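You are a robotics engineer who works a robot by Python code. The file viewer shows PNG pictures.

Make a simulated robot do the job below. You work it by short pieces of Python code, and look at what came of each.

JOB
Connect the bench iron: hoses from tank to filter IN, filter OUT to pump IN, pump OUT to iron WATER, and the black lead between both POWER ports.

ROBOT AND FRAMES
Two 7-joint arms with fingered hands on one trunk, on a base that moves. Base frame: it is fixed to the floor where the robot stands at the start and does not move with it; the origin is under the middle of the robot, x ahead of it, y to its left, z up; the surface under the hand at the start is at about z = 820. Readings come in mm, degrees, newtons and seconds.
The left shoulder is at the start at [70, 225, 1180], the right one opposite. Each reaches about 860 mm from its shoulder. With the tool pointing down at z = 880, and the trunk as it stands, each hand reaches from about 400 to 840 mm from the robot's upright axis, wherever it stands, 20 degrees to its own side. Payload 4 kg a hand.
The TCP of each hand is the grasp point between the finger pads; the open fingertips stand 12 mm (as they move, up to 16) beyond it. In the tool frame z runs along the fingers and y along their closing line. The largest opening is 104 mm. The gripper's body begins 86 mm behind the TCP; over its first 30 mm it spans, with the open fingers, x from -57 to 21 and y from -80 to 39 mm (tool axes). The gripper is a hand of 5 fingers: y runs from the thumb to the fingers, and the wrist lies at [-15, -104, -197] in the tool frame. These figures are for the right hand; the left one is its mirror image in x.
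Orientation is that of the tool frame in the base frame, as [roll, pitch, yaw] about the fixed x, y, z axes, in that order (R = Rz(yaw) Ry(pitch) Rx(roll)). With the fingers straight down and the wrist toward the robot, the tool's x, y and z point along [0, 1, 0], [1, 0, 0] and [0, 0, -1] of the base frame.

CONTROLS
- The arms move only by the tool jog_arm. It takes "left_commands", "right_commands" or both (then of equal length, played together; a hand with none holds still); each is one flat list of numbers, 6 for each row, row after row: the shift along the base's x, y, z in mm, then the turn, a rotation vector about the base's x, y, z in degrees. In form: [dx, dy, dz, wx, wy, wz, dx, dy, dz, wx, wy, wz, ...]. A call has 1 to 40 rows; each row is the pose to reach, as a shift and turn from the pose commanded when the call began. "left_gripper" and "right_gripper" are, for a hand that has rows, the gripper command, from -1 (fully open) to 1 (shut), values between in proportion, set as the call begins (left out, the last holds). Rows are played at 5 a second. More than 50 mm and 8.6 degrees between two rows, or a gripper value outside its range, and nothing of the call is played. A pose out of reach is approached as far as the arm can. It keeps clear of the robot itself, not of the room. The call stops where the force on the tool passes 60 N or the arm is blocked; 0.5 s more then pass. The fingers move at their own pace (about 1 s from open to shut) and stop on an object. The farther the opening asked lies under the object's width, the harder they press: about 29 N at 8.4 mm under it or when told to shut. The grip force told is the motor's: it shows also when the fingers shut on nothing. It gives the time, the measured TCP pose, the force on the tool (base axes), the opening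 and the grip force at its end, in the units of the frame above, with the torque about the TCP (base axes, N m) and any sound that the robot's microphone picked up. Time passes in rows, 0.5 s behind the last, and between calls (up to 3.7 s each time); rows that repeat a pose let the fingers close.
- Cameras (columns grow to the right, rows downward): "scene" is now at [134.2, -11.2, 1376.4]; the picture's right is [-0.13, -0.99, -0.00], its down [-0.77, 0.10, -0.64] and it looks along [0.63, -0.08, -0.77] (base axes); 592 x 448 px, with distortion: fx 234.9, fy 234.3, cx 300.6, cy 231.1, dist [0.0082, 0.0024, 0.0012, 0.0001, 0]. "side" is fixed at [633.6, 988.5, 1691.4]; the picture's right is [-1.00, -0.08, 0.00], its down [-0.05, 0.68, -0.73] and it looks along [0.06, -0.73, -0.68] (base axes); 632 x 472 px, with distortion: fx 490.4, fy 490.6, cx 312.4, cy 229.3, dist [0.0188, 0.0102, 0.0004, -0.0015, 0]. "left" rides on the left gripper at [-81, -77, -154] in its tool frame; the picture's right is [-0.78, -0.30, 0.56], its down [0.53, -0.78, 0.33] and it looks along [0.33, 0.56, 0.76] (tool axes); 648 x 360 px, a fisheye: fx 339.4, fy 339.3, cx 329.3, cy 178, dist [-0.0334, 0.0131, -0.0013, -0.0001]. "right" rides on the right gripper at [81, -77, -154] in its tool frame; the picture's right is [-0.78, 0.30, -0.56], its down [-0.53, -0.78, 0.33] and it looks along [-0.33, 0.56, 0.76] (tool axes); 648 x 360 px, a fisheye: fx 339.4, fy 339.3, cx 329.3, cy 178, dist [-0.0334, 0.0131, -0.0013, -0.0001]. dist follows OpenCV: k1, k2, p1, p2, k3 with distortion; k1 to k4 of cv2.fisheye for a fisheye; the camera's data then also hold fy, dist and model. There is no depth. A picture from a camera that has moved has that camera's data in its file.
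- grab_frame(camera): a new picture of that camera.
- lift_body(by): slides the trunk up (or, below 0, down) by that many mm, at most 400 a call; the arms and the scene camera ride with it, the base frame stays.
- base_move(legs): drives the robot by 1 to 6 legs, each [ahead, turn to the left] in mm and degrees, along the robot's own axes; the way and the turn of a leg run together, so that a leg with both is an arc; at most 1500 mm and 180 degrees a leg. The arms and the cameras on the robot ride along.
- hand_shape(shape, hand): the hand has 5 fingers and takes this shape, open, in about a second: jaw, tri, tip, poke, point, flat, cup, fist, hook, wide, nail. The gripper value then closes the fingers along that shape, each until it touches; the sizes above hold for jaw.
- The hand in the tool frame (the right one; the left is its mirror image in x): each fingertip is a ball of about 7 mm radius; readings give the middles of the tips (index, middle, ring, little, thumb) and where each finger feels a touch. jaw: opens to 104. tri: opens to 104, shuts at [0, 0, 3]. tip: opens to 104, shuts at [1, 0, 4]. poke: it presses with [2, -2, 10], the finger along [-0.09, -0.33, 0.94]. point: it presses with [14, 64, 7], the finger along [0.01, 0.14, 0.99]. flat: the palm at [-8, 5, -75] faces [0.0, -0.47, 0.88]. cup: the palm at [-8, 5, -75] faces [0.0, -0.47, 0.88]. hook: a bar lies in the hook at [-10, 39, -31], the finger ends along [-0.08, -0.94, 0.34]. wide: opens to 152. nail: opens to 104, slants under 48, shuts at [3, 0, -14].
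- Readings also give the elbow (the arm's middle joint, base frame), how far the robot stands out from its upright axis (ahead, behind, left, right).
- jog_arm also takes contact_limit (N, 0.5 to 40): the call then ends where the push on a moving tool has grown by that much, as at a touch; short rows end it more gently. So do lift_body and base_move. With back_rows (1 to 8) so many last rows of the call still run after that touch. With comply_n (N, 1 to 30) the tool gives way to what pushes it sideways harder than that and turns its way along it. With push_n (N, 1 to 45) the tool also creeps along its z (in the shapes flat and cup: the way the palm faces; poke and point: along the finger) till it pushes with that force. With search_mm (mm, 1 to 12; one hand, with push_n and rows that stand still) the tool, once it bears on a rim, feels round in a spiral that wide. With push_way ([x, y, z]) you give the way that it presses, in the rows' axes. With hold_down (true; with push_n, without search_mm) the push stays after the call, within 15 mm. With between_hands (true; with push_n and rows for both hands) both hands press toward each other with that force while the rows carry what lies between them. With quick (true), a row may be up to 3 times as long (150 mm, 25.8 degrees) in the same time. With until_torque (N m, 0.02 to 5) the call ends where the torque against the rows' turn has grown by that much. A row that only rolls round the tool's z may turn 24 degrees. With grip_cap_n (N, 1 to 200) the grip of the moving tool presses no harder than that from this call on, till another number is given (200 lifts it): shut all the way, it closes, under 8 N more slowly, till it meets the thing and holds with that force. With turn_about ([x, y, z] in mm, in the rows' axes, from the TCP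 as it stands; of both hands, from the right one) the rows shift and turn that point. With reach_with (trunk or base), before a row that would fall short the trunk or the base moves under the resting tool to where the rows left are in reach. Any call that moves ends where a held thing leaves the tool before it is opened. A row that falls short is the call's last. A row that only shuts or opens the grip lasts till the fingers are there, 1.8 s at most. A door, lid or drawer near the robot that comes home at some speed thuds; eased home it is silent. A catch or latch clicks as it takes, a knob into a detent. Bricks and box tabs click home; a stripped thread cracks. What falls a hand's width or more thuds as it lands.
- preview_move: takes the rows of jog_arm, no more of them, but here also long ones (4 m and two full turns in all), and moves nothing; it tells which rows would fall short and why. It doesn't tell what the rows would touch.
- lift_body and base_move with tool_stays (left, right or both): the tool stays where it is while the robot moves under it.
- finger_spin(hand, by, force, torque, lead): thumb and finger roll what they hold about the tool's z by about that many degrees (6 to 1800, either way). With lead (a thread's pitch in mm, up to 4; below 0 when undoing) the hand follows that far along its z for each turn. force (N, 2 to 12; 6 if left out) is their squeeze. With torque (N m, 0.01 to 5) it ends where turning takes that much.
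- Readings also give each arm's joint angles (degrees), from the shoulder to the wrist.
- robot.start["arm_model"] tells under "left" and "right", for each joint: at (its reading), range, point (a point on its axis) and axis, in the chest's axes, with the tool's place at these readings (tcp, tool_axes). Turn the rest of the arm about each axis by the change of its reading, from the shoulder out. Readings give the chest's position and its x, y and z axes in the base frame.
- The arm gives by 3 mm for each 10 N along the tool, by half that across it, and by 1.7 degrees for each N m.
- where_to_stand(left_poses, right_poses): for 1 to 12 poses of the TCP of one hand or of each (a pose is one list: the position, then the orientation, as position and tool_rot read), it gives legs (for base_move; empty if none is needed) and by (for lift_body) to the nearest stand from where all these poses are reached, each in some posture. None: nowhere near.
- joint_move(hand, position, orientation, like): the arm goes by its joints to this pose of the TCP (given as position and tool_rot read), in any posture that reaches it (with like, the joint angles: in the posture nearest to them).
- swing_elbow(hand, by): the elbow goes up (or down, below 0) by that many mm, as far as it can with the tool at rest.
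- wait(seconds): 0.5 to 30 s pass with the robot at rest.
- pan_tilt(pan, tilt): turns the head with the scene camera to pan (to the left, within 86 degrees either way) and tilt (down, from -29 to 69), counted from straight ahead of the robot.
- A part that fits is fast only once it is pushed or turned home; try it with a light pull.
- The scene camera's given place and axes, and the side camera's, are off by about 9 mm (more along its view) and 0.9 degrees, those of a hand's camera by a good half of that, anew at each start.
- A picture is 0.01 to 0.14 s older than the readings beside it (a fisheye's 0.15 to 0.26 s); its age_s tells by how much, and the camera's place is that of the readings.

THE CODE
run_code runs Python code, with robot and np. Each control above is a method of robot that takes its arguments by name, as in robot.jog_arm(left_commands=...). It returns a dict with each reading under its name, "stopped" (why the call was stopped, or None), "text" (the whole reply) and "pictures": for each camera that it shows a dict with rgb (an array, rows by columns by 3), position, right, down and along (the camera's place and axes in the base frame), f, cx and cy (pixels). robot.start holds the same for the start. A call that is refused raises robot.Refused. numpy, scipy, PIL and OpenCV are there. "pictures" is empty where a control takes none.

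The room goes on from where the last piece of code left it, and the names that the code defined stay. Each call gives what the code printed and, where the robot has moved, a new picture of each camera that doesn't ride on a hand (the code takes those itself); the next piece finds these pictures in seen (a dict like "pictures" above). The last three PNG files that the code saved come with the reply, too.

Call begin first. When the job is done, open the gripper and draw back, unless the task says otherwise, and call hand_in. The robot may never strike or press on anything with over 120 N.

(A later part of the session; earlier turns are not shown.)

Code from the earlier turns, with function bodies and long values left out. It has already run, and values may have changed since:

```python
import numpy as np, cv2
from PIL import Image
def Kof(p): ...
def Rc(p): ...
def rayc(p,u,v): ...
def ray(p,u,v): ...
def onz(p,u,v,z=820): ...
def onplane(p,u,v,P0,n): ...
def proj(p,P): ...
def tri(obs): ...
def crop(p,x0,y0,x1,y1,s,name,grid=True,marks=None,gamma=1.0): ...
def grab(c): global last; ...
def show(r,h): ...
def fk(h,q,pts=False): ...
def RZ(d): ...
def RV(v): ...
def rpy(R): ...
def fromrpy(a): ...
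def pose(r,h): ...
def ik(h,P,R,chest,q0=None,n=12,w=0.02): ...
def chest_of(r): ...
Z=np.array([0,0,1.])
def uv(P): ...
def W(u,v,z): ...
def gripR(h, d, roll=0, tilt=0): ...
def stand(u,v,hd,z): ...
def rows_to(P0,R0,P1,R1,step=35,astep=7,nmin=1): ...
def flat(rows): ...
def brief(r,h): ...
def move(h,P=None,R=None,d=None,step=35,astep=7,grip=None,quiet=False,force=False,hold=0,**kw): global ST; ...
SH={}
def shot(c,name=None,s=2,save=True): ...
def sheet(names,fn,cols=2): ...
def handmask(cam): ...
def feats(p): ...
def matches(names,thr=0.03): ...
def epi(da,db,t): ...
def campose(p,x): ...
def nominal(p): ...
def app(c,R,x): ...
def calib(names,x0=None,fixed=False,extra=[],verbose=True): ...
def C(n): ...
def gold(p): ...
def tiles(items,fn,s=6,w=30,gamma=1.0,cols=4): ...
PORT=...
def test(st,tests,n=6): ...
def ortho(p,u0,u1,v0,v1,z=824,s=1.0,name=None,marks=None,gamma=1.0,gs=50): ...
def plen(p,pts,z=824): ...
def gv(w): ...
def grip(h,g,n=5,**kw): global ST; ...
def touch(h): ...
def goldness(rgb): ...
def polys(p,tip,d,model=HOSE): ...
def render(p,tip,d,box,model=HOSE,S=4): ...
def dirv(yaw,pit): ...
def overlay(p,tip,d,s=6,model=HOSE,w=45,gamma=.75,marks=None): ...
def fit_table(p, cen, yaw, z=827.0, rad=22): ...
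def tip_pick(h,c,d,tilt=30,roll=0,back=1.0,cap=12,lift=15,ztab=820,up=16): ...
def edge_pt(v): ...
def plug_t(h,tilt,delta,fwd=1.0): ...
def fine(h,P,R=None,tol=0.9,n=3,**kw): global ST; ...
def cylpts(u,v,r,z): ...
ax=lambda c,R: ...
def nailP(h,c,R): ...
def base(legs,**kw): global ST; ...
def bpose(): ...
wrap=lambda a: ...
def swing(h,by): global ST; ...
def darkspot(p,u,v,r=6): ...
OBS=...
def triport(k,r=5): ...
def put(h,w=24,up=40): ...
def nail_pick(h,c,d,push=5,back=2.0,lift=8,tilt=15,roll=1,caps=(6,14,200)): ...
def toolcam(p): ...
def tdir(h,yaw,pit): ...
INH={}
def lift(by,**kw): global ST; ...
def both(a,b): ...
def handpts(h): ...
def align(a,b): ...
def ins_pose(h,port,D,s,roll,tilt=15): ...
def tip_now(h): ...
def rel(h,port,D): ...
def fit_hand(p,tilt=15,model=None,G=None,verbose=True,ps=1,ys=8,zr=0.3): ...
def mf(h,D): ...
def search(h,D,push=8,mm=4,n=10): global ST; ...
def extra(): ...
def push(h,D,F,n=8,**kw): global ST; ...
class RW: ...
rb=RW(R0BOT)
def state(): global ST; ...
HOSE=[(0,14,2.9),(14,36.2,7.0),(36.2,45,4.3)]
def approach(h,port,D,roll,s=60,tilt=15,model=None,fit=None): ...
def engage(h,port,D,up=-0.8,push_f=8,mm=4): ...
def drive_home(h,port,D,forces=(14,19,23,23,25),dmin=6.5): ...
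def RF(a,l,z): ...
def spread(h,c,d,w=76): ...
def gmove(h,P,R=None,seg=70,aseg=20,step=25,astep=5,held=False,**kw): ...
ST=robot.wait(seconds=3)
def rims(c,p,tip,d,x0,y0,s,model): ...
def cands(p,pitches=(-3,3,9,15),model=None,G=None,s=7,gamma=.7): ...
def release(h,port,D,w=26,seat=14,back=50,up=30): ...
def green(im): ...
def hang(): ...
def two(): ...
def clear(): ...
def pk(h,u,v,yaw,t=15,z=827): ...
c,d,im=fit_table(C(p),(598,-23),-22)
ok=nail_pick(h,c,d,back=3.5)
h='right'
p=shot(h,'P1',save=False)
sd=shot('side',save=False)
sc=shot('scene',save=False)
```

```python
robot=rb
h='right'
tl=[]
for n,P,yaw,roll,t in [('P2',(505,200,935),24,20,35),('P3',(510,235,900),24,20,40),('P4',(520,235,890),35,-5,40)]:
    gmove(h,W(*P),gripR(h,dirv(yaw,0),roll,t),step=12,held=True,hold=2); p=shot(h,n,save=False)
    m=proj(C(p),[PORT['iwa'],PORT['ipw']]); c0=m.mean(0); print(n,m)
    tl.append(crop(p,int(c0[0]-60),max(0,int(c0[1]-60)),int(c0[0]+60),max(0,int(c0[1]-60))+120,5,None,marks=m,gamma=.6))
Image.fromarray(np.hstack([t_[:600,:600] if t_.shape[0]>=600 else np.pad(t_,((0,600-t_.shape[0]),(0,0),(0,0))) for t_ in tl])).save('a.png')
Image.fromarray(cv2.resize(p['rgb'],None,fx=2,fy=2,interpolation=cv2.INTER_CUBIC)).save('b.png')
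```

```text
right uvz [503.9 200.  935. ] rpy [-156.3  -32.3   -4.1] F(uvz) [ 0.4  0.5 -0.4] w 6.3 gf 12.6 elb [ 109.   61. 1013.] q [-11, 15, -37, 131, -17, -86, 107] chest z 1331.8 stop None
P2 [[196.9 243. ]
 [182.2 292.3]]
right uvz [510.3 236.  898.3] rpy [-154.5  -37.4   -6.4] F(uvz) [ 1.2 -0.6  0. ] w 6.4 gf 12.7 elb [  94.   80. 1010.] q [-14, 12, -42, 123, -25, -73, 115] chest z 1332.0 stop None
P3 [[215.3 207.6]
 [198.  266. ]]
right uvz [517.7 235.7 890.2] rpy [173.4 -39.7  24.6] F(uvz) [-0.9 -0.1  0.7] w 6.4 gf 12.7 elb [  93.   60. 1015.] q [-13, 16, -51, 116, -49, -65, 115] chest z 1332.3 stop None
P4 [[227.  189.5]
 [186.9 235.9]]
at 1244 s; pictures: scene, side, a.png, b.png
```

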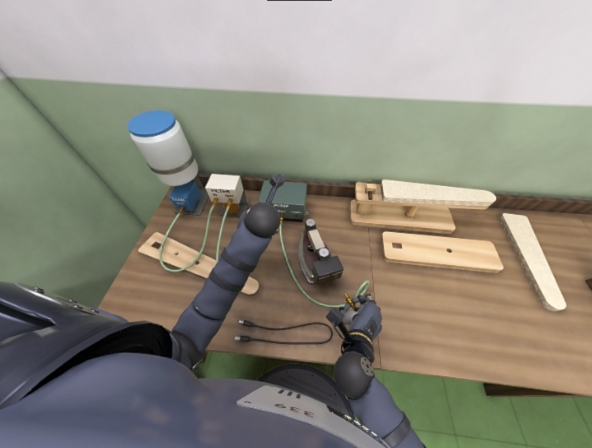

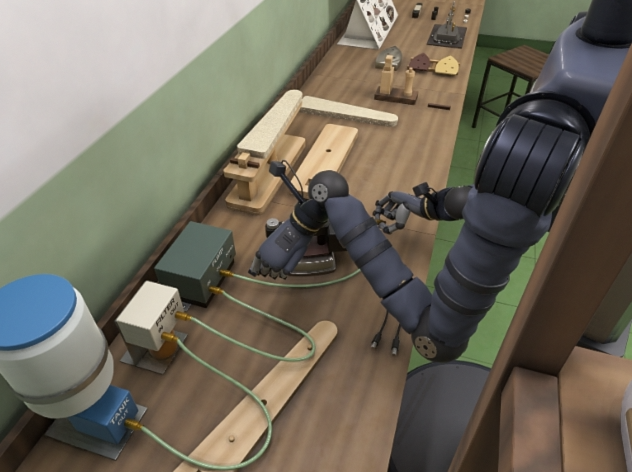

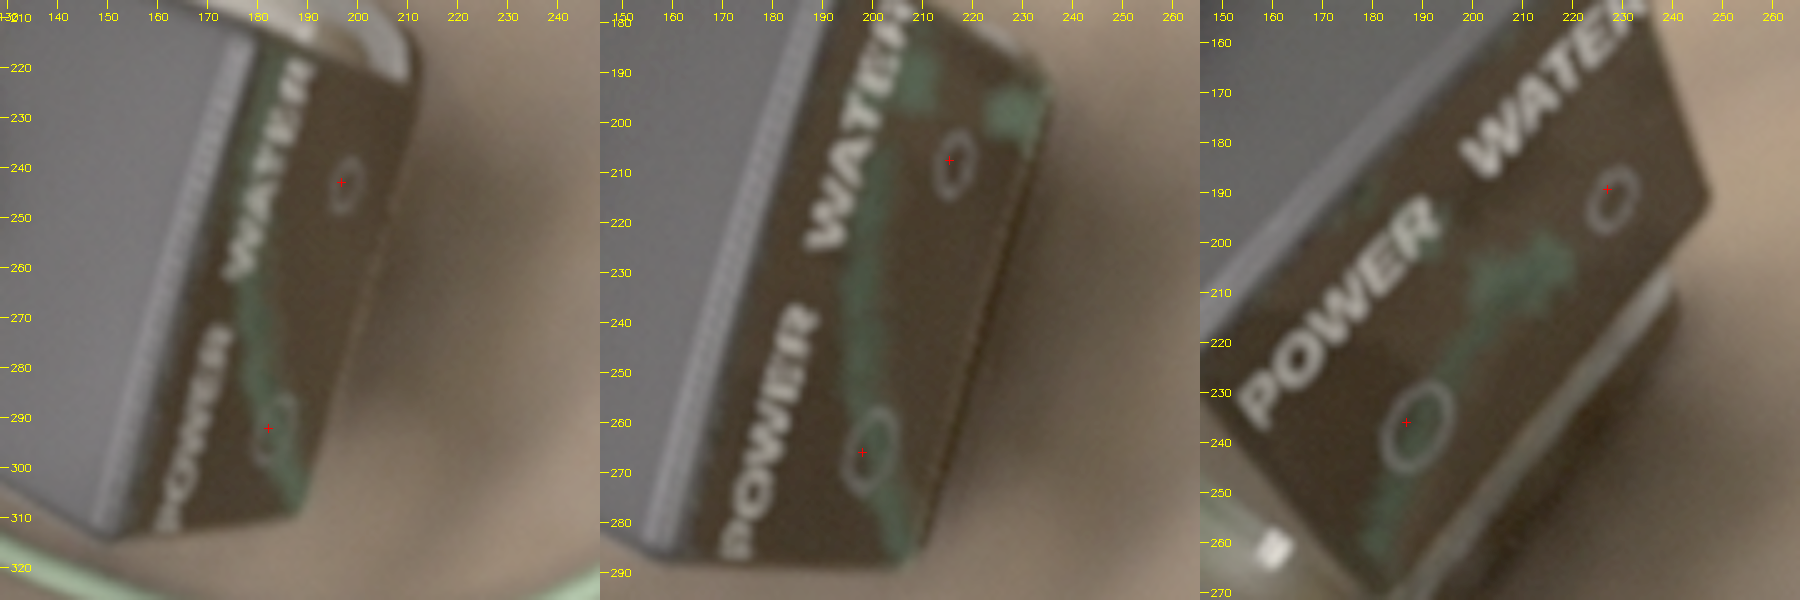

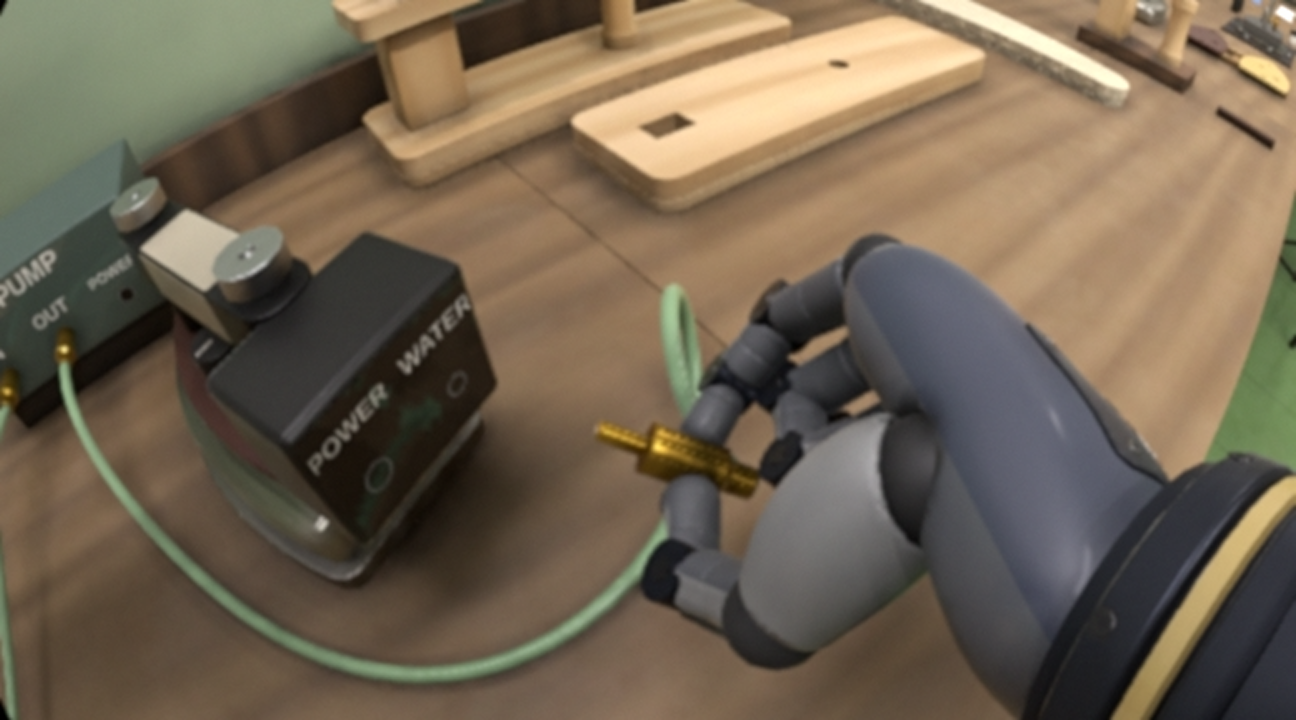

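```python
robot=rb
h='right'
def ringc(p,u,v,r):
    im=p['rgb'].astype(np.float32); g=np.minimum(im[...,2],im[...,0])   # grey ring on brown
    x0,y0=int(round(u))-r,int(round(v))-r; w=g[y0:y0+2*r+1,x0:x0+2*r+1]
    m=np.clip(w-np.median(w)-4,0,None); yy,xx=np.mgrid[:2*r+1,:2*r+1]
    m=m*(np.hypot(xx-r,yy-r)<=r); return (m*xx).sum()/m.sum()+x0,(m*yy).sum()/m.sum()+y0
O={'iwa':[('P2',197.7,243.5),('P3',216.3,208.4),('P4',228.0,191.4)],'ipw':[('P2',183.3,292.5),('P3',199.4,265.8),('P4',188.9,236.9)]}
NEW={}
for k in O:
    X,e=tri([(C(n),u,v) for n,u,v in O[k]]); NEW[k]=X; print(k,uv(X),e,'old',uv(PORT[k]),[np.round(ringc(SH[n],u,v,9 if k=='iwa' else 11),1) for n,u,v in O[k]])
dd=uv(NEW['ipw']-NEW['iwa']); print(dd,np.degrees(np.arctan2(dd[1],dd[0]))-90)
Image.fromarray(np.hstack([ortho(C('P4'),530,660,220,360,z=z,s=5,gamma=.7,gs=20) for z in (932,)]+[ortho(C('P0'),530,780,220,400,z=952,s=2.8,gamma=.7,gs=20)[:650]])).save('b.png')
K=cands(SH['P4'],(3,9,15,21))
```

```text
iwa [584.9 271.8 897. ] [0.1 0.1 0.3] old [585.1 271.7 898.6] [array([197.7, 243.7]), array([216.4, 208. ]), array([227.8, 191.6])]
ipw [568.2 308.2 897.3] [0.3 0.2 0.3] old [568.8 308.9 897.9] [array([184.1, 292.8]), array([200.4, 265.3]), array([189.5, 237.3])]
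[-16.7  36.4   0.2] 24.65647475013091
  in hand: centre [  5.7  -2.8 -14.2] rel pinch [ 2.9 -1.4 -0.3] yaw -10.4 pitch 3.0 tip [ 30.4  -7.4 -12.9] gf 12.9
  in hand: centre [  5.8  -2.8 -14.1] rel pinch [ 3.  -1.3 -0.2] yaw -8.0 pitch 9.0 tip [ 30.4  -6.2 -10.2] gf 12.9
  in hand: centre [  6.2  -2.8 -14.1] rel pinch [ 3.3 -1.4 -0.2] yaw -5.2 pitch 15.0 tip [30.3 -5.1 -7.6] gf 12.9
  in hand: centre [  6.5  -2.9 -14.1] rel pinch [ 3.7 -1.5 -0.2] yaw -2.5 pitch 21.0 tip [29.9 -3.9 -5.1] gf 12.9
at 1244 s; pictures: b.png, a.png
```

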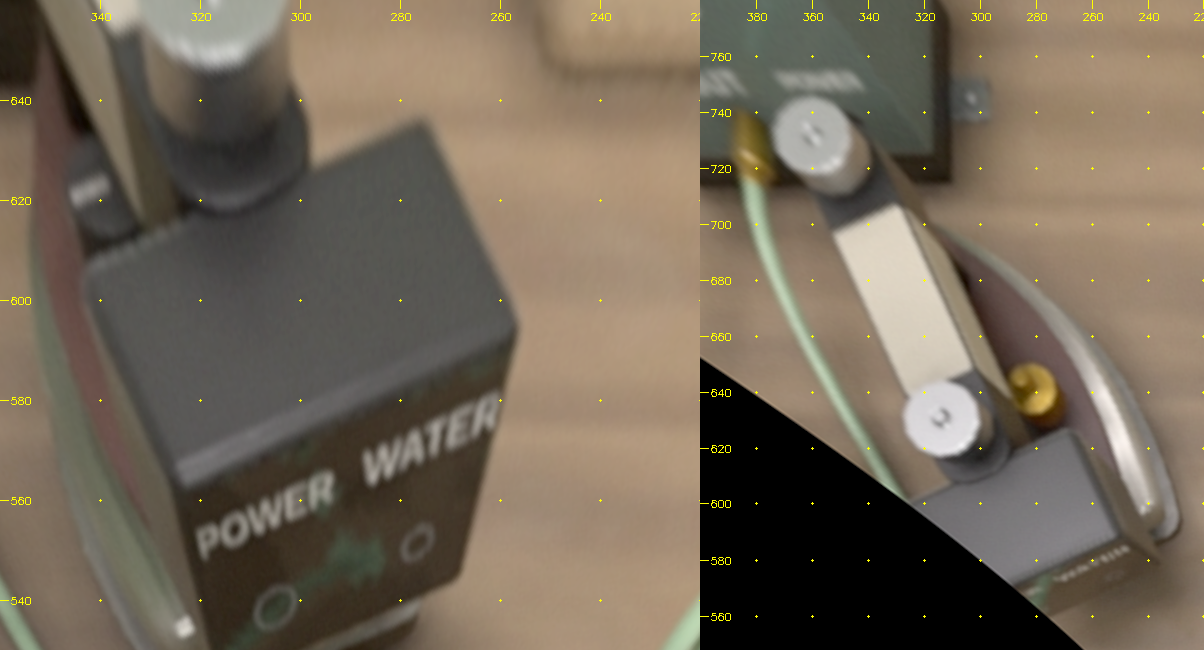

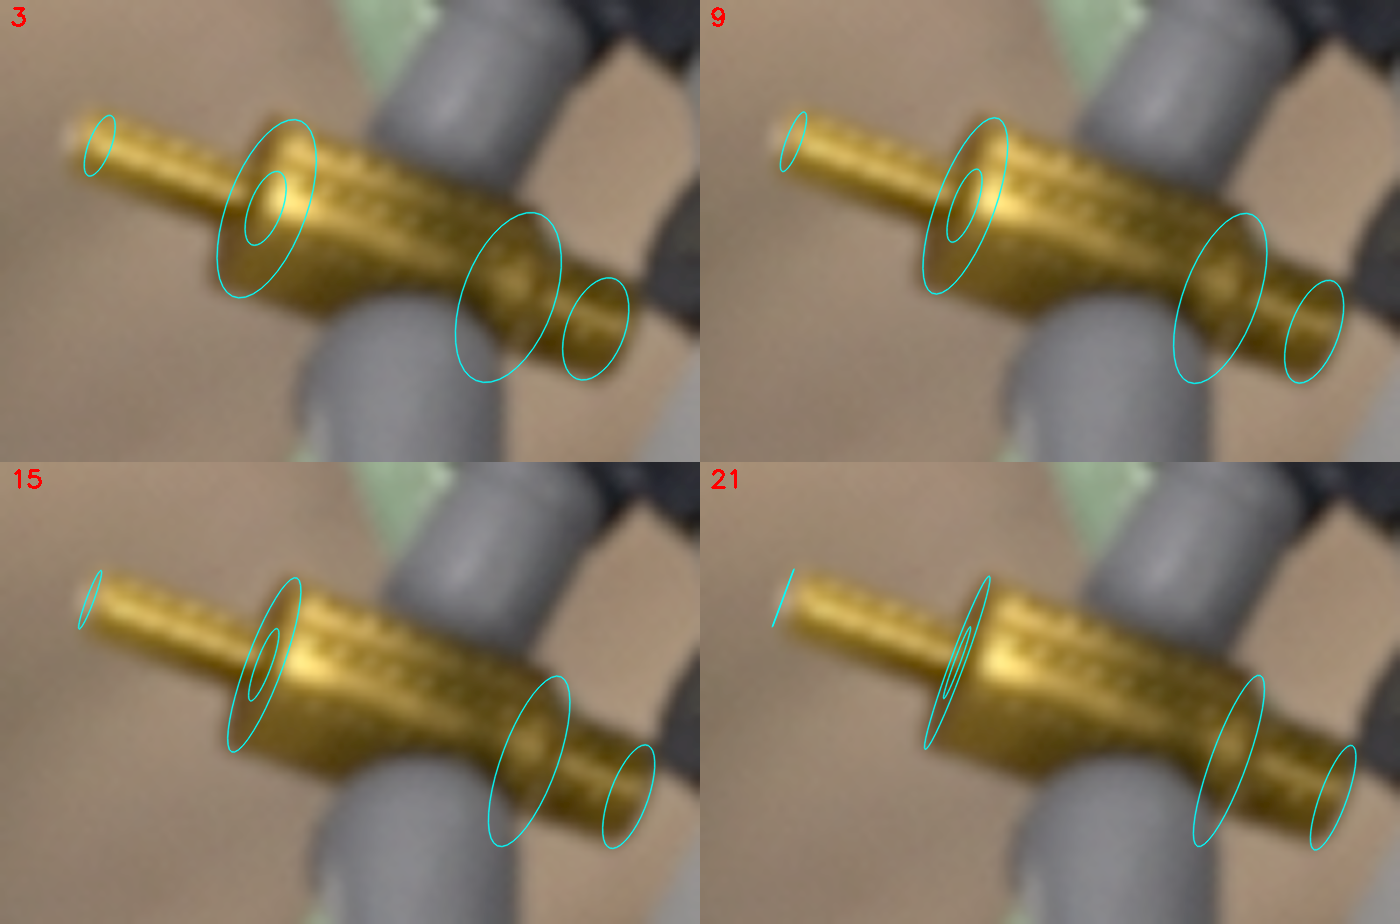

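```python
robot=rb
PORT['iwa']=NEW['iwa']; PORT['ipw']=NEW['ipw']; DI=dirv(24.2,0); VI=np.cross(Z,DI); INH['right']=K[15]
for a,b in [((53,262),(67,98)),((136,319),(123,126))]:
    X,e=tri([(C('P0'),*a),(C('P4'),*b)]); print(uv(X),e)
h='left'
gmove(h,W(690,450,1030),gripR(h,dirv(-90,0),5,15),seg=70)
robot.hand_shape(shape='jaw',hand=h); state(); grip(h,gv(64),n=4,grip_cap_n=200)
gmove(h,W(675,345,1010),gripR(h,-DI,15,0),seg=70,hold=1)
p=shot(h,'L6',save=False)
Image.fromarray(cv2.resize(p['rgb'],None,fx=2,fy=2,interpolation=cv2.INTER_CUBIC)).save('a.png')
crop(SH['P0'],20,220,260,360,5,'b.png',gamma=.7)
```

```text
[733.  361.2 950. ] [0.7 0.7]
[630.5 314.8 950.2] [0.4 0.4]
left uvz [ 689.1  451.1 1030. ] rpy [175.   14.7  74. ] F(uvz) [ 0.8 -0.1  0.2] w 24.4 gf 0.0 elb [ 390.  728. 1070.] q [9, 37, -15, 129, 20, -82, 52] chest z 1330.3 stop None
left uvz [ 689.2  451.  1030. ] rpy [175.   14.7  74.1] F(uvz) [-0.5 -0.2  0.5] w 64.2 gf 0.0 elb [ 390.  727. 1071.] q [9, 37, -15, 129, 20, -82, 52] chest z 1330.3 stop None
  tips [[-6.0, 39.1, 4.5], [11.2, 39.5, 4.4]] [0.0, -38.7, 3.3] touch None
left uvz [ 674.4  344.5 1010.9] rpy [164.9  -0.1   9.7] F(uvz) [-0.3  1.2  0. ] w 64.2 gf 0.1 elb [ 447.  739. 1113.] q [24, 44, -36, 114, 58, -52, -10] chest z 1330.3 stop None
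at 1258 s; pictures: scene, side, a.png, b.png
```

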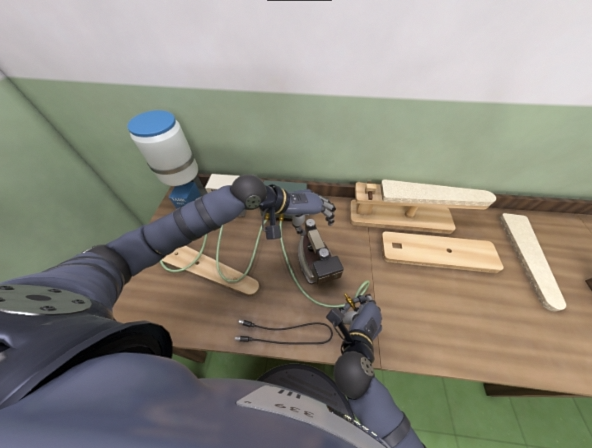

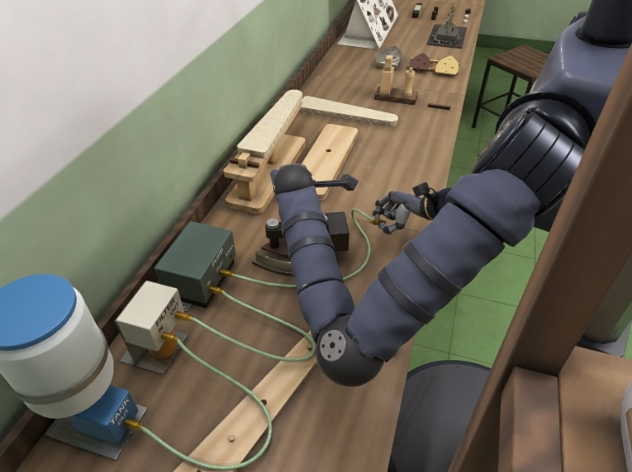

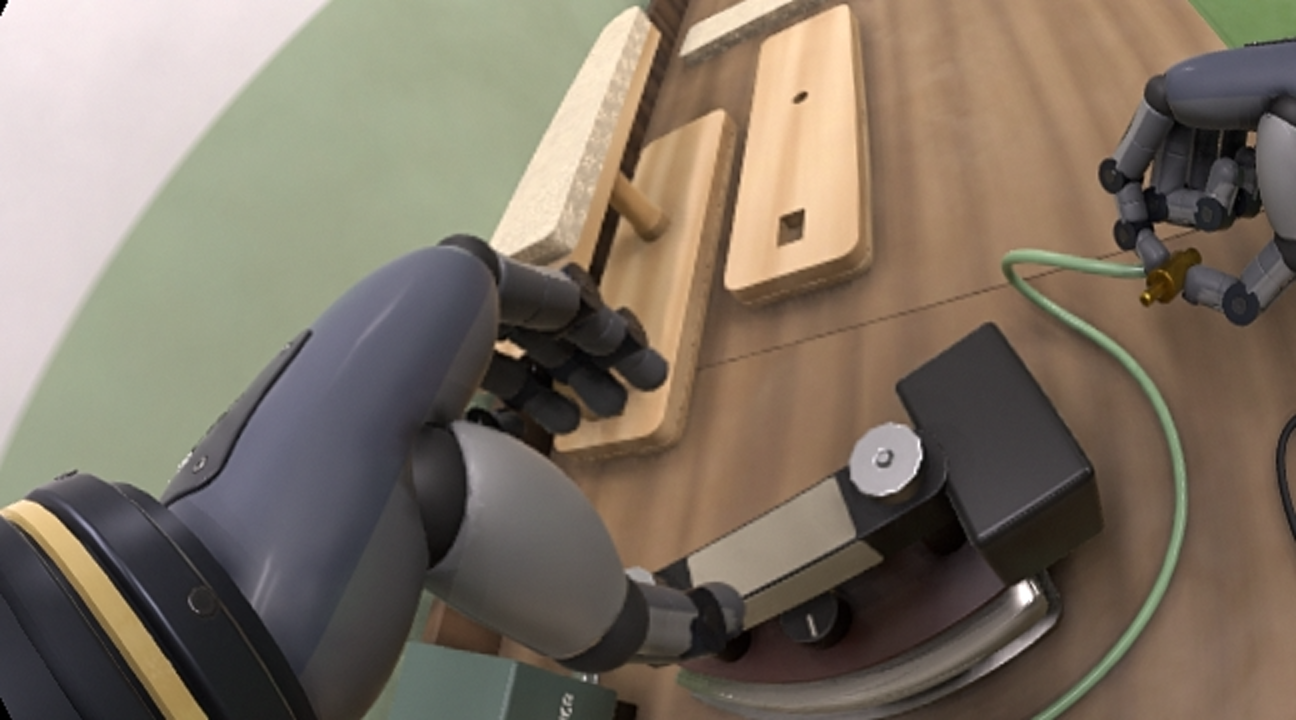

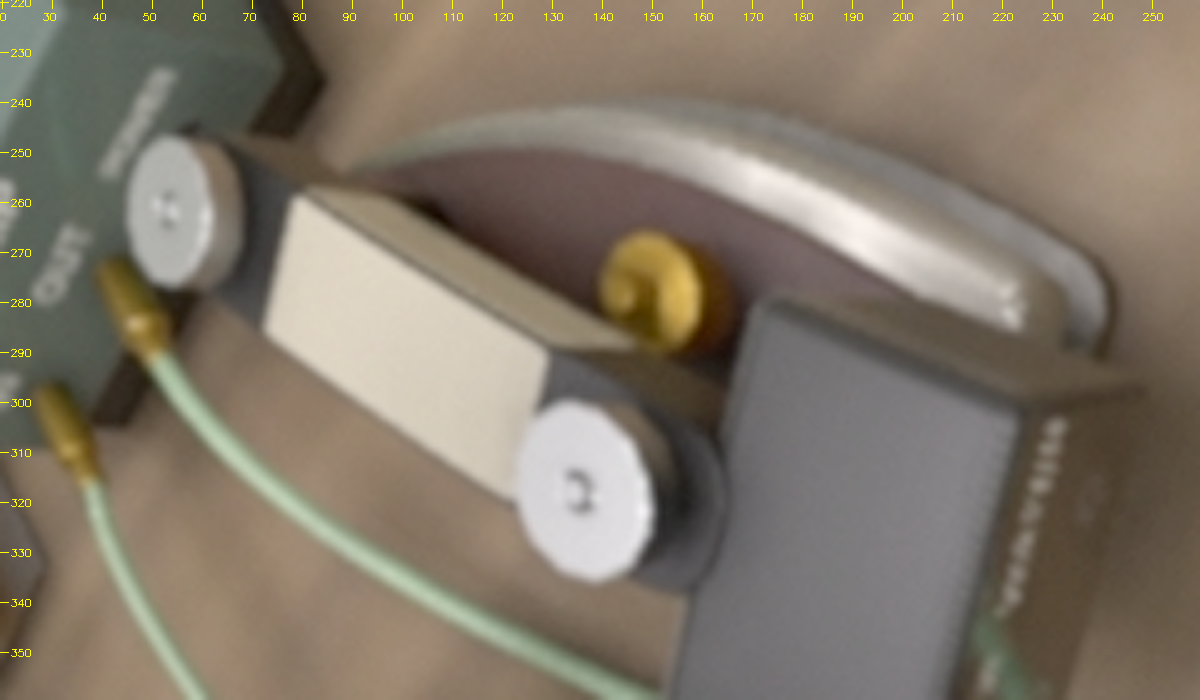

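```python
robot=rb
H0=W(681.8,338,0)
def irn(X): e=np.array(X)-H0; return np.round([e@DI,e@VI,e[2]],1)
X,e=tri([(C('P0'),129,289.5),(C('L6'),417,239)]); print('top rear right',irn(X),e)
X,e=tri([(C('P0'),136,319),(C('L6'),442,229),(C('P4'),123,126)]); print('cap',irn(X),e)
X,e=tri([(C('P4'),102,175),(C('L6'),406,312)]); print('knob',irn(X),e)
for px in [(429,270),(440,280)]:
    o,d=ray(C('L6'),*px); t=((H0+14*VI-o)@VI)/(d@VI); print(px,irn(o+t*d))
for z in (890,900,910): print('valve',irn(onz(C('P0'),145,279,z)))
```

```text
top rear right [-32.1 -13.4 935.8] [0.2 0.2]
cap [-55.5  -0.2 949.8] [0.7 0.6 0.6]
knob [ 10.3  17.  889.5] [0.5 0.5]
(429, 270) [-32.2  14.  934.4]
(440, 280) [-31.5  14.  910.9]
valve [-12.7 -16.1 890. ]
valve [-19.7 -18.8 900. ]
valve [-26.8 -21.4 910. ]
at 1258 s; pictures: none, as the robot has not moved
```

```python
robot=rb
h='left'
Rg=gripR(h,-DI,10,0); P=H0-10*DI+923.5*Z-Rg@np.array([0,0,3.5])
move(h,P+[0,0,35],Rg,grip=gv(52),hold=1); fine(h,P+[0,0,35],Rg,tol=1.2)
move(h,P,Rg,step=5,contact_limit=3); fine(h,P,Rg,tol=1.0); touch(h)
grip(h,1,n=7,grip_cap_n=8)
grip(h,1,n=5,grip_cap_n=25); mf(h,DI)
p=shot(h,'L7',save=False)
Image.fromarray(cv2.resize(p['rgb'],None,fx=2,fy=2,interpolation=cv2.INTER_CUBIC)).save('a.png')
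p=shot('right','P5',save=False); m=proj(C(p),[PORT['iwa'],PORT['ipw']]); print(m,ringc(p,*m[0],9),ringc(p,*m[1],11))
crop(p,150,150,270,270,6,'b.png',marks=m,gamma=.6)
```

```text
left uvz [671.5 332.3 961.6] rpy [170.3   0.    9.4] F(uvz) [0.7 0.1 0.9] w 51.9 gf 0.0 elb [ 452.  717. 1098.] q [25, 39, -41, 108, 53, -54, -10] chest z 1330.3 stop None
  fine 2 err [-1.8 -0.4  1.8]
left uvz [673.4 336.9 926.2] rpy [170.3   0.    9.4] F(uvz) [-0.2  0.6  0.5] w 52.2 gf 0.0 elb [ 445.  715. 1092.] q [23, 39, -42, 104, 54, -49, -14] chest z 1330.3 stop None
  fine 2 err [-0.2  0.3 -0.2]
  tips [-5.9, 33.7, 5.3] [-0.1, -34.0, 3.1] touch None
left uvz [672.5 333.9 927.4] rpy [169.7  -0.3   9.5] F(uvz) [ 1.7 -1.9  1.5] w 23.6 gf 7.7 elb [ 444.  712. 1092.] q [22, 38, -42, 105, 52, -49, -13] chest z 1330.4 stop None
  tips [[-5.5, 17.9, 5.1], [11.9, 18.9, 3.2]] [0.4, -22.7, 3.3] touch [[-5.7, 13.1, 4.2], [11.1, 12.6, 3.4], [27.9, 13.7, -0.1], [43.4, 14.3, -7.8], [0.9, -16.4, 3.5]]
left uvz [672.5 334.3 927.6] rpy [170.    0.    9.3] F(uvz) [ 2.3 -1.8 -0.6] w 19.3 gf 24.4 elb [ 447.  712. 1090.] q [23, 38, -42, 104, 53, -49, -14] chest z 1332.0 stop None
  tips [[-5.9, 16.3, 5.0], [10.5, 17.3, 3.7]] [0.2, -20.5, 3.0] touch [[-6.5, 14.1, 4.3], [11.0, 13.9, 3.2], [26.8, 14.3, -0.3], [42.9, 14.2, -7.5], [-0.4, -16.9, 3.4]]
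  force along 0.5 left -2.8 up 1.7 | sound None []
[[227.2 191.4]
 [188.  236.9]] (np.float64(227.74384615384616), np.float64(191.67384615384614)) (np.float64(189.3895202020202), np.float64(237.49621212121212))
at 1270 s; pictures: scene, side, a.png, b.png
```

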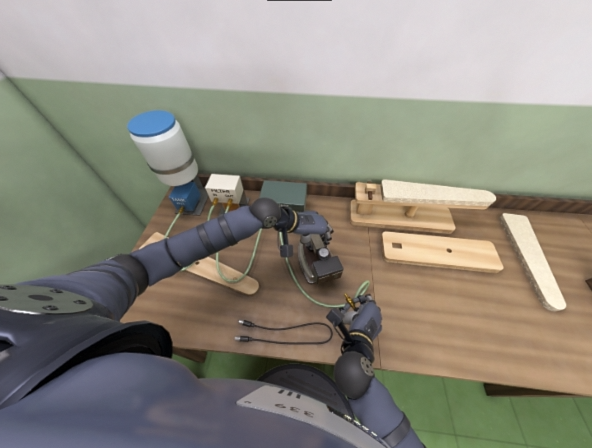

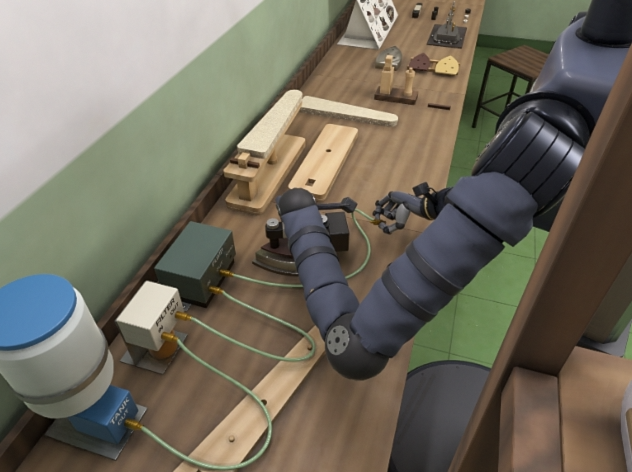

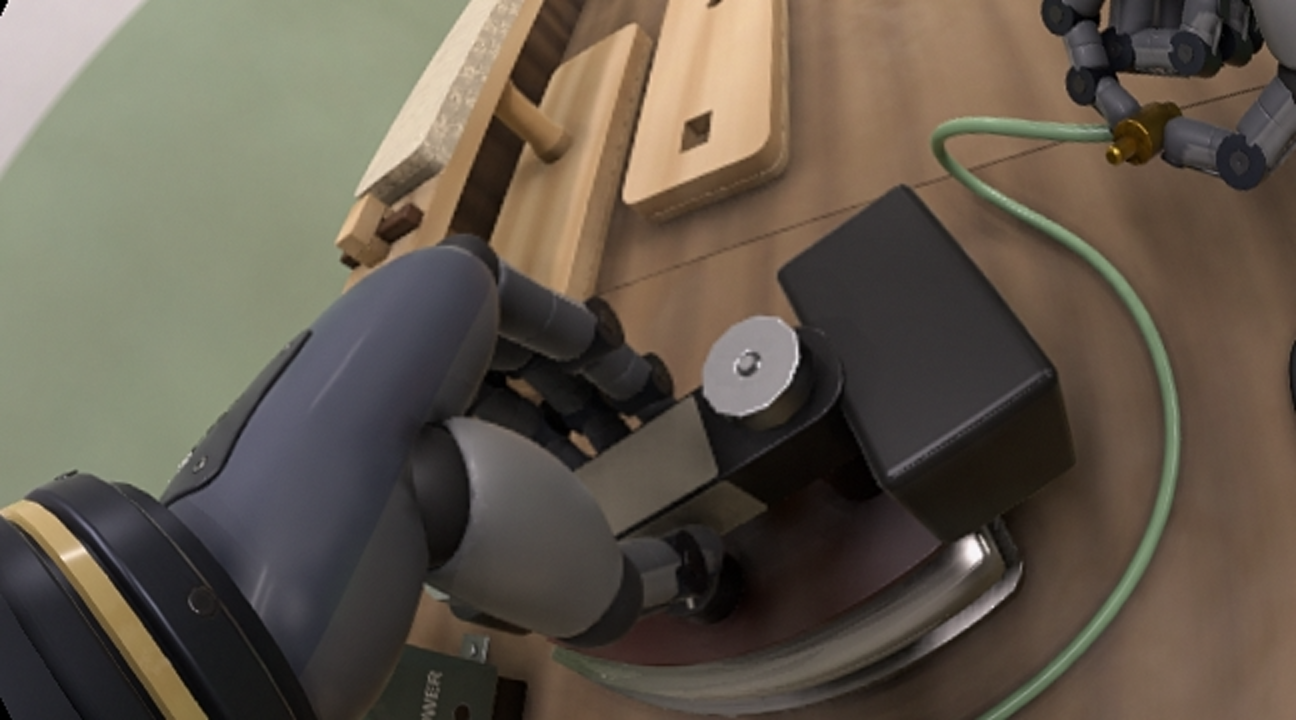

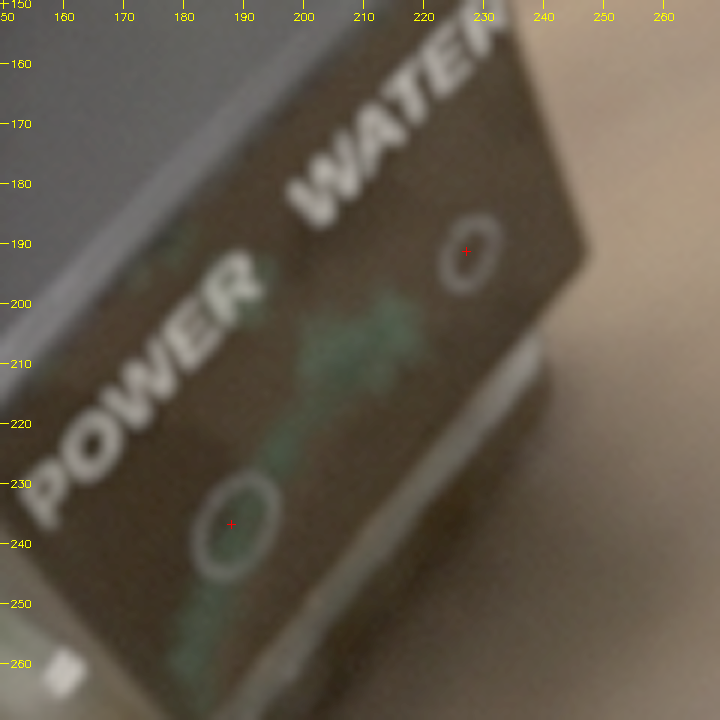

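```python
robot=rb
h='right'; port=PORT['iwa']
def other(h='right',port=None,D=None,model=None,name='c.png'):
    q=C(shot('left' if h=='right' else 'right',save=False)); t,d=tip_now(h)
    Image.fromarray(overlay(q,t,d,s=8,w=45,gamma=.7,model=model or HOSE)).save(name); return q
approach(h,port,DI,20,s=45); clear()
q=other()
```

```text
right uvz [515.9 242.3 882. ] rpy [-159.5  -12.5   -0.4] F(uvz) [ 0.2 -0.4 -0.2] w 6.4 gf 14.0 elb [ 185.  118. 1000.] q [0, 2, -42, 113, -18, -102, 100] chest z 1330.7 stop None
  in hand: centre [  6.2  -2.7 -14.1] rel pinch [ 3.3 -1.2 -0.2] yaw -5.1 pitch 14.8 tip [30.4 -4.9 -7.7] gf 14.5
  tip rel port: depth -45.3 left -0.8 up -1.6 | dir left -0.1 up 0.2 deg
right uvz [549.4 257.6 882. ] rpy [-159.6  -12.5   -0.4] F(uvz) [ 0.4 -0.8 -0.3] w 6.4 gf 14.6 elb [ 220.  125. 1005.] q [5, -1, -43, 106, -17, -102, 101] chest z 1330.5 stop None
  fine 1 err [-0.3 -0.1  0.4]
  in hand: centre [  6.3  -2.8 -14.1] rel pinch [ 3.4 -1.3 -0.2] yaw -4.9 pitch 15.1 tip [30.4 -4.8 -7.6] gf 14.5
  tip rel port: depth -10.3 left -0.1 up 0.4 | dir left -0.2 up -0.1 deg
  right wrist [ 481.5  271.  1094.8] left cam to right forearm 148 left wrist to it 245
at 1278 s; pictures: scene, side, b.png, a.png, c.png
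```

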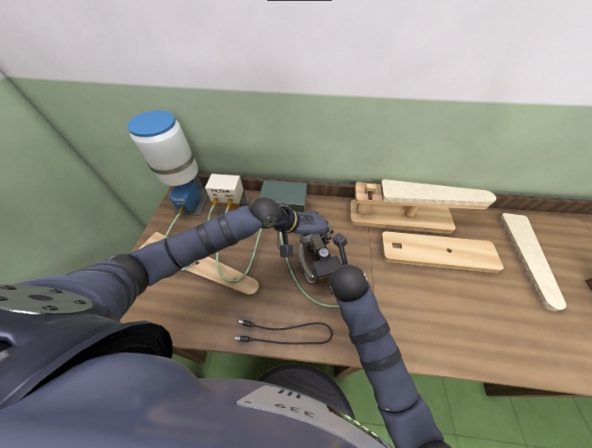

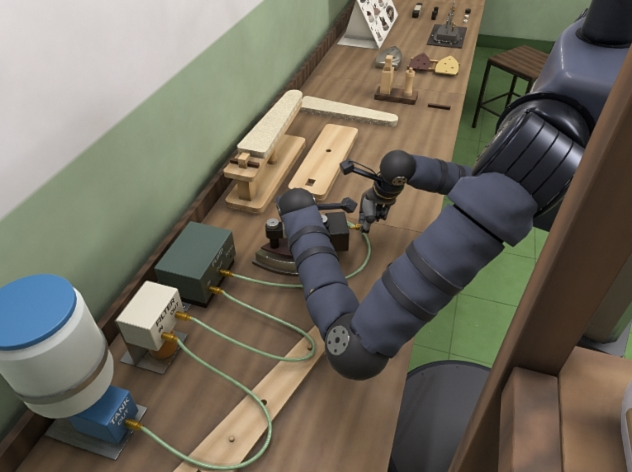

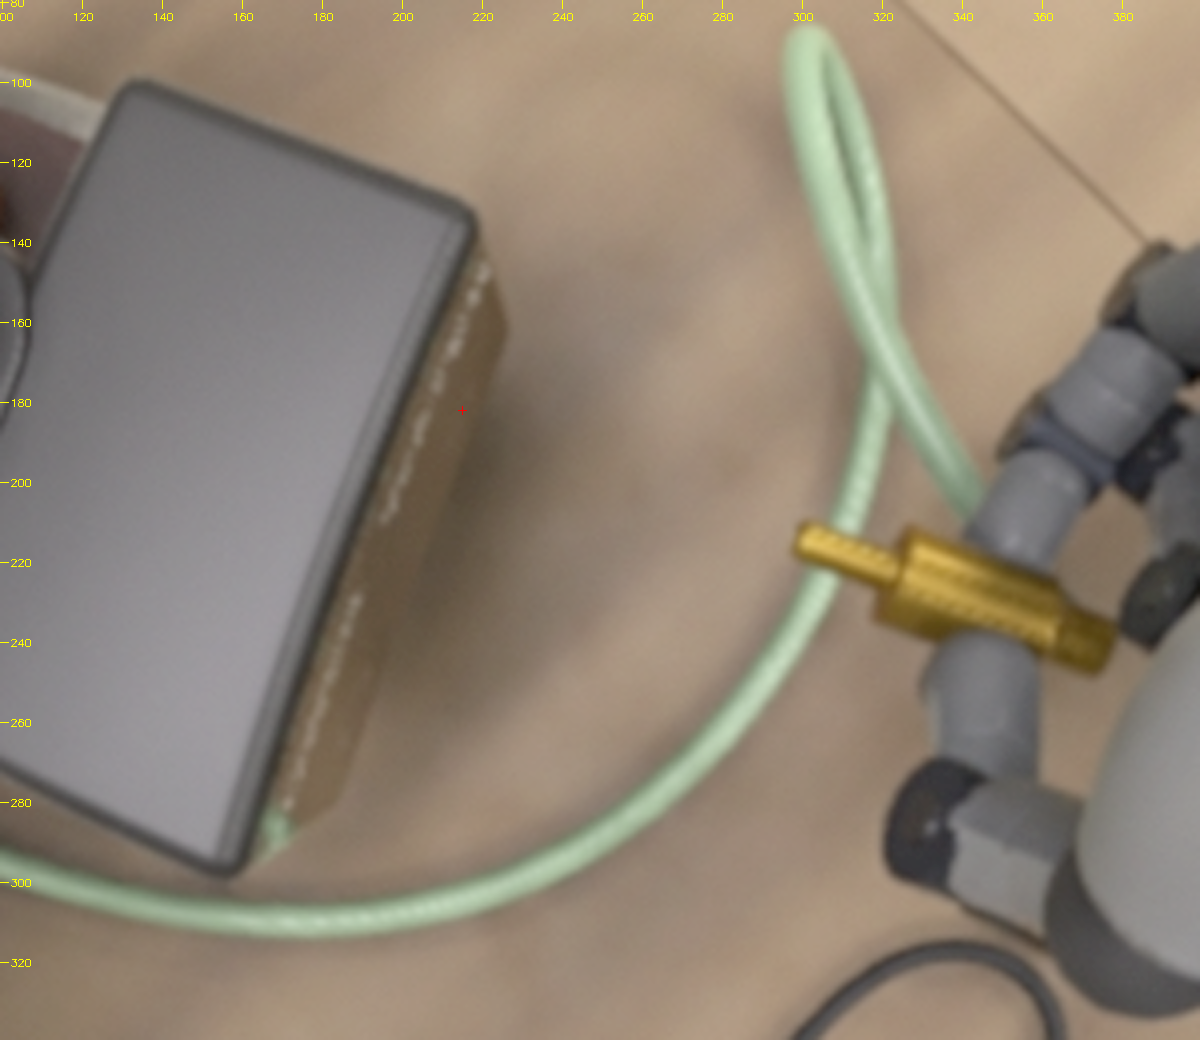

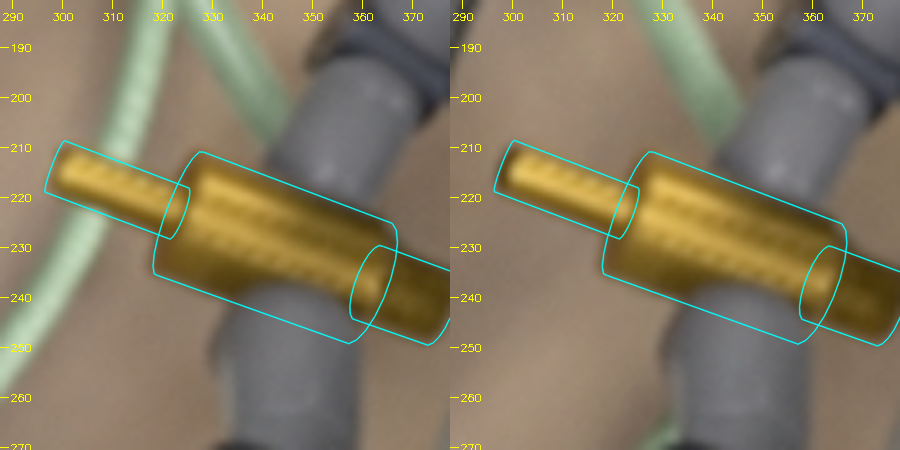

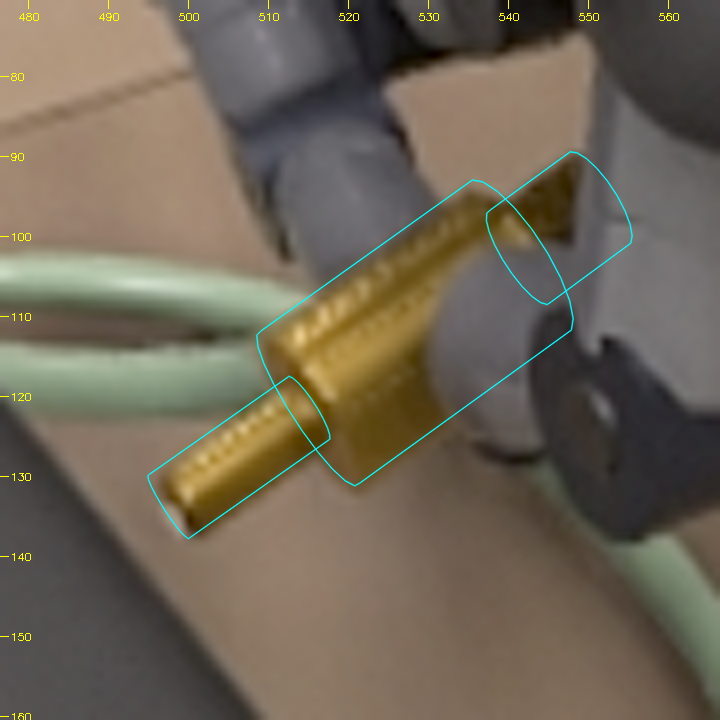

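```python
robot=rb
h='right'
e=engage(h,port,DI,up=0.2,push_f=7); mf('left',DI); brief(ST,'left')
q=other()
```

```text
tip rel port: depth -10.4 left -0.0 up 0.5 | dir left -0.2 up -0.1 deg
  tip rel port: depth -4.6 left 1.2 up -0.8 | dir left -0.4 up -0.2 deg
  tip rel port: depth -2.9 left -0.6 up -0.2 | dir left -0.2 up -0.1 deg
  tip rel port: depth -2.9 left -0.6 up -0.2 | dir left -0.2 up -0.1 deg
right uvz [561.3 265.7 882. ] rpy [-159.5  -12.6   -0.3] F(uvz) [1.1 0.1 1.8] w 5.5 gf 17.2 elb [ 242.  121. 1006.] q [9, -1, -45, 103, -14, -103, 104] chest z 1330.4 stop stopped in row 7 (right hand): the force on the tool changed by as much as was asked; the commanded pose now lies on the row's line, as far along as the tool got
  tip rel port: depth 3.6 left 1.1 up 0.2 | dir left -0.2 up -0.0 deg
  force along 1.1 left -0.4 up 1.8 | sound None []
right uvz [569.7 270.1 885.9] rpy [-160.2  -14.1   -0.4] F(uvz) [-4.9 -1.8 -2. ] w 4.2 gf 28.1 elb [ 241.  129. 1007.] q [9, -2, -44, 103, -16, -101, 104] chest z 1330.4 stop None
  tips [3.6, 10.0, -11.5] [-0.3, -12.4, -16.5] touch [[2.7, 7.0, -13.0], None, None, None, [1.5, -8.8, -14.9]]
clock: 1298.8
the right tool went since the first touch: [5.7, 2.2, 3.2]
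  tip rel port: depth 12.7 left 1.9 up 4.8 | dir left -0.5 up 1.3 deg
  force along -4.8 left -0.0 up 0.6 | sound None []
  force along 3.3 left -1.7 up 0.7 | sound None []
left uvz [672.9 333.4 927.6] rpy [170.2  -0.8   8.9] F(uvz) [3.4 0.6 0.1] w 19.2 gf 24.8 elb [ 447.  713. 1089.] q [23, 38, -42, 105, 52, -49, -14] chest z 1330.4 stop None
at 1300 s; pictures: scene, side, a.png, c.png
```

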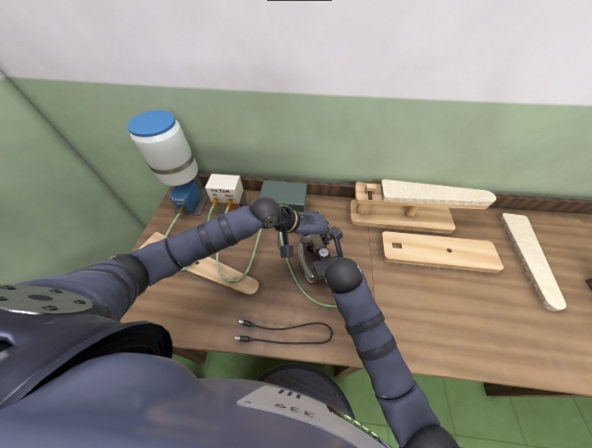

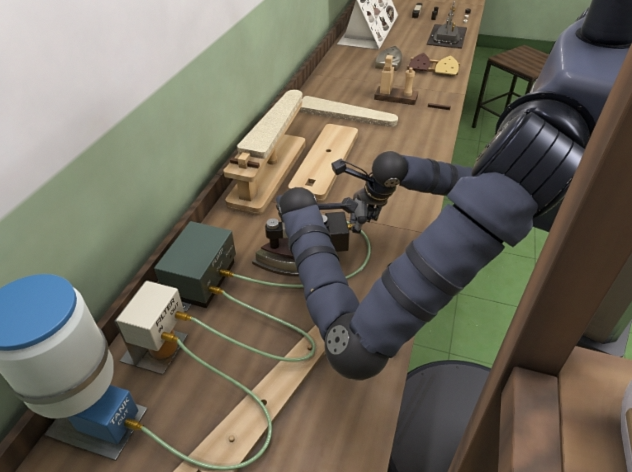

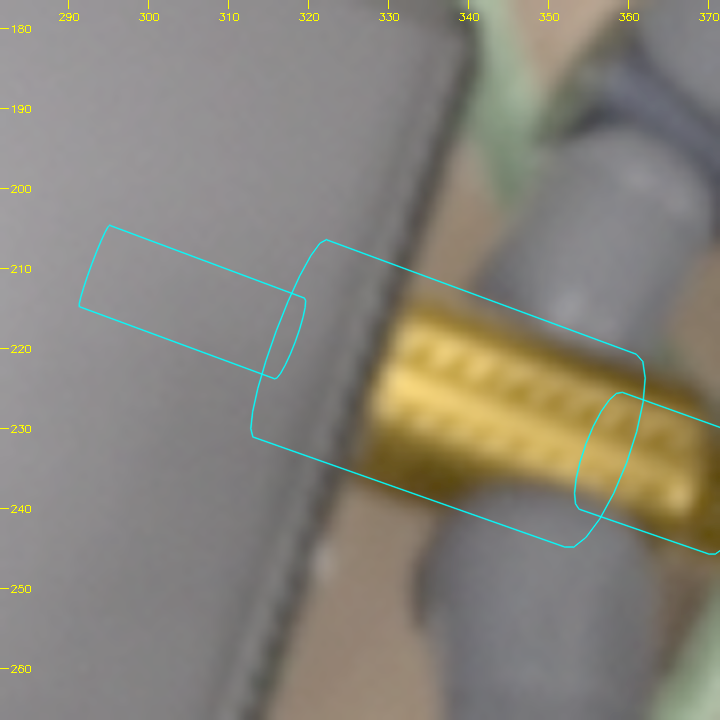

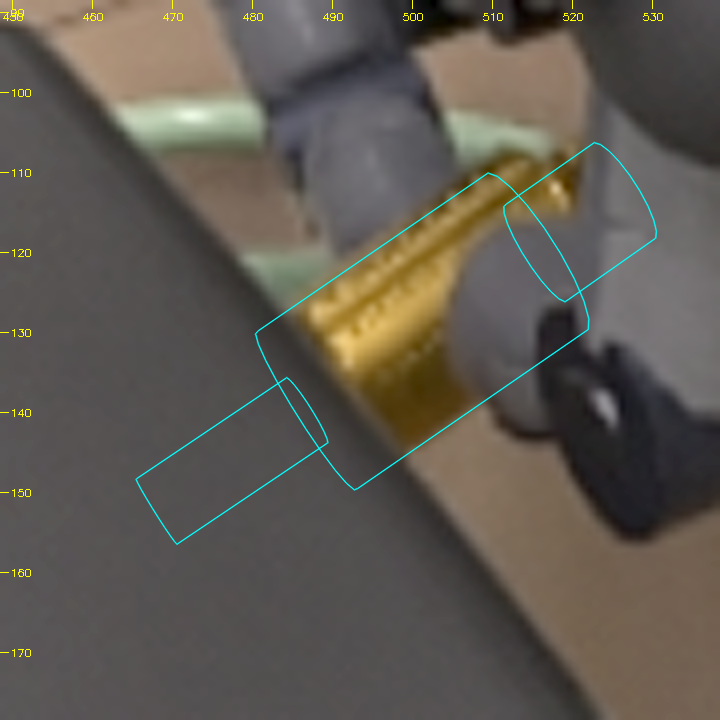

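```python
robot=rb
h='right'
for k in range(3):
    e=rel(h,port,DI)
    if e[2]<1.2 and abs(e[1])<1.2: break
    move(h,d=-min(2,max(0,e[2]-.5))*Z-np.clip(e[1],-1,1)*VI*.7,step=1,hold=3); mf(h,DI); touch(h)
e=rel(h,port,DI)
p=shot(h,'I5',save=False)
Image.fromarray(overlay(C(p),port+15*DI,DI,s=8,w=45,gamma=.6)).save('a.png')
q=C(shot('left',save=False)); Image.fromarray(overlay(q,port+15*DI,DI,s=8,w=45,gamma=.7)).save('b.png')
```

```text
tip rel port: depth 12.7 left 1.9 up 4.8 | dir left -0.5 up 1.3 deg
right uvz [569.5 268.9 885.7] rpy [-160.1  -14.3   -0.4] F(uvz) [-5.7 -1.1  0.1] w 4.3 gf 29.3 elb [ 249.  113. 1010.] q [11, 0, -47, 102, -13, -102, 107] chest z 1330.6 stop None
  force along -5.6 left 1.5 up -0.6 | sound None []
  tips [3.6, 10.0, -11.5] [-0.3, -12.4, -16.5] touch [[3.0, 7.7, -13.2], None, None, None, [1.4, -8.9, -13.7]]
  tip rel port: depth 12.0 left 0.9 up 4.7 | dir left -0.5 up 1.5 deg
right uvz [569.6 268.8 885.4] rpy [-160.1  -14.3   -0.4] F(uvz) [-6.9  0.8  1.4] w 4.3 gf 28.6 elb [ 248.  115. 1009.] q [11, 0, -47, 102, -13, -102, 107] chest z 1330.6 stop None
  force along -6.1 left 2.9 up 0.7 | sound None []
  tips [3.6, 10.0, -11.5] [-0.3, -12.4, -16.5] touch [[3.2, 7.6, -12.6], None, None, None, [1.2, -8.2, -13.7]]
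  tip rel port: depth 12.0 left 0.7 up 4.4 | dir left -0.5 up 1.5 deg
right uvz [570.9 269.8 884.2] rpy [-160.1  -14.5   -0.2] F(uvz) [-6.8  1.   5.7] w 5.1 gf 29.0 elb [ 248.  113. 1006.] q [10, 0, -47, 102, -13, -101, 107] chest z 1331.1 stop None
  force along -6.4 left 3.8 up 4.8 | sound None []
  tips [2.7, 10.2, -12.5] [-0.3, -12.4, -16.5] touch [[3.6, 6.9, -12.4], None, None, None, [1.6, -8.0, -15.2]]
  tip rel port: depth 13.6 left 1.2 up 3.3 | dir left -0.3 up 1.7 deg
at 1305 s; pictures: scene, side, a.png, b.png
```

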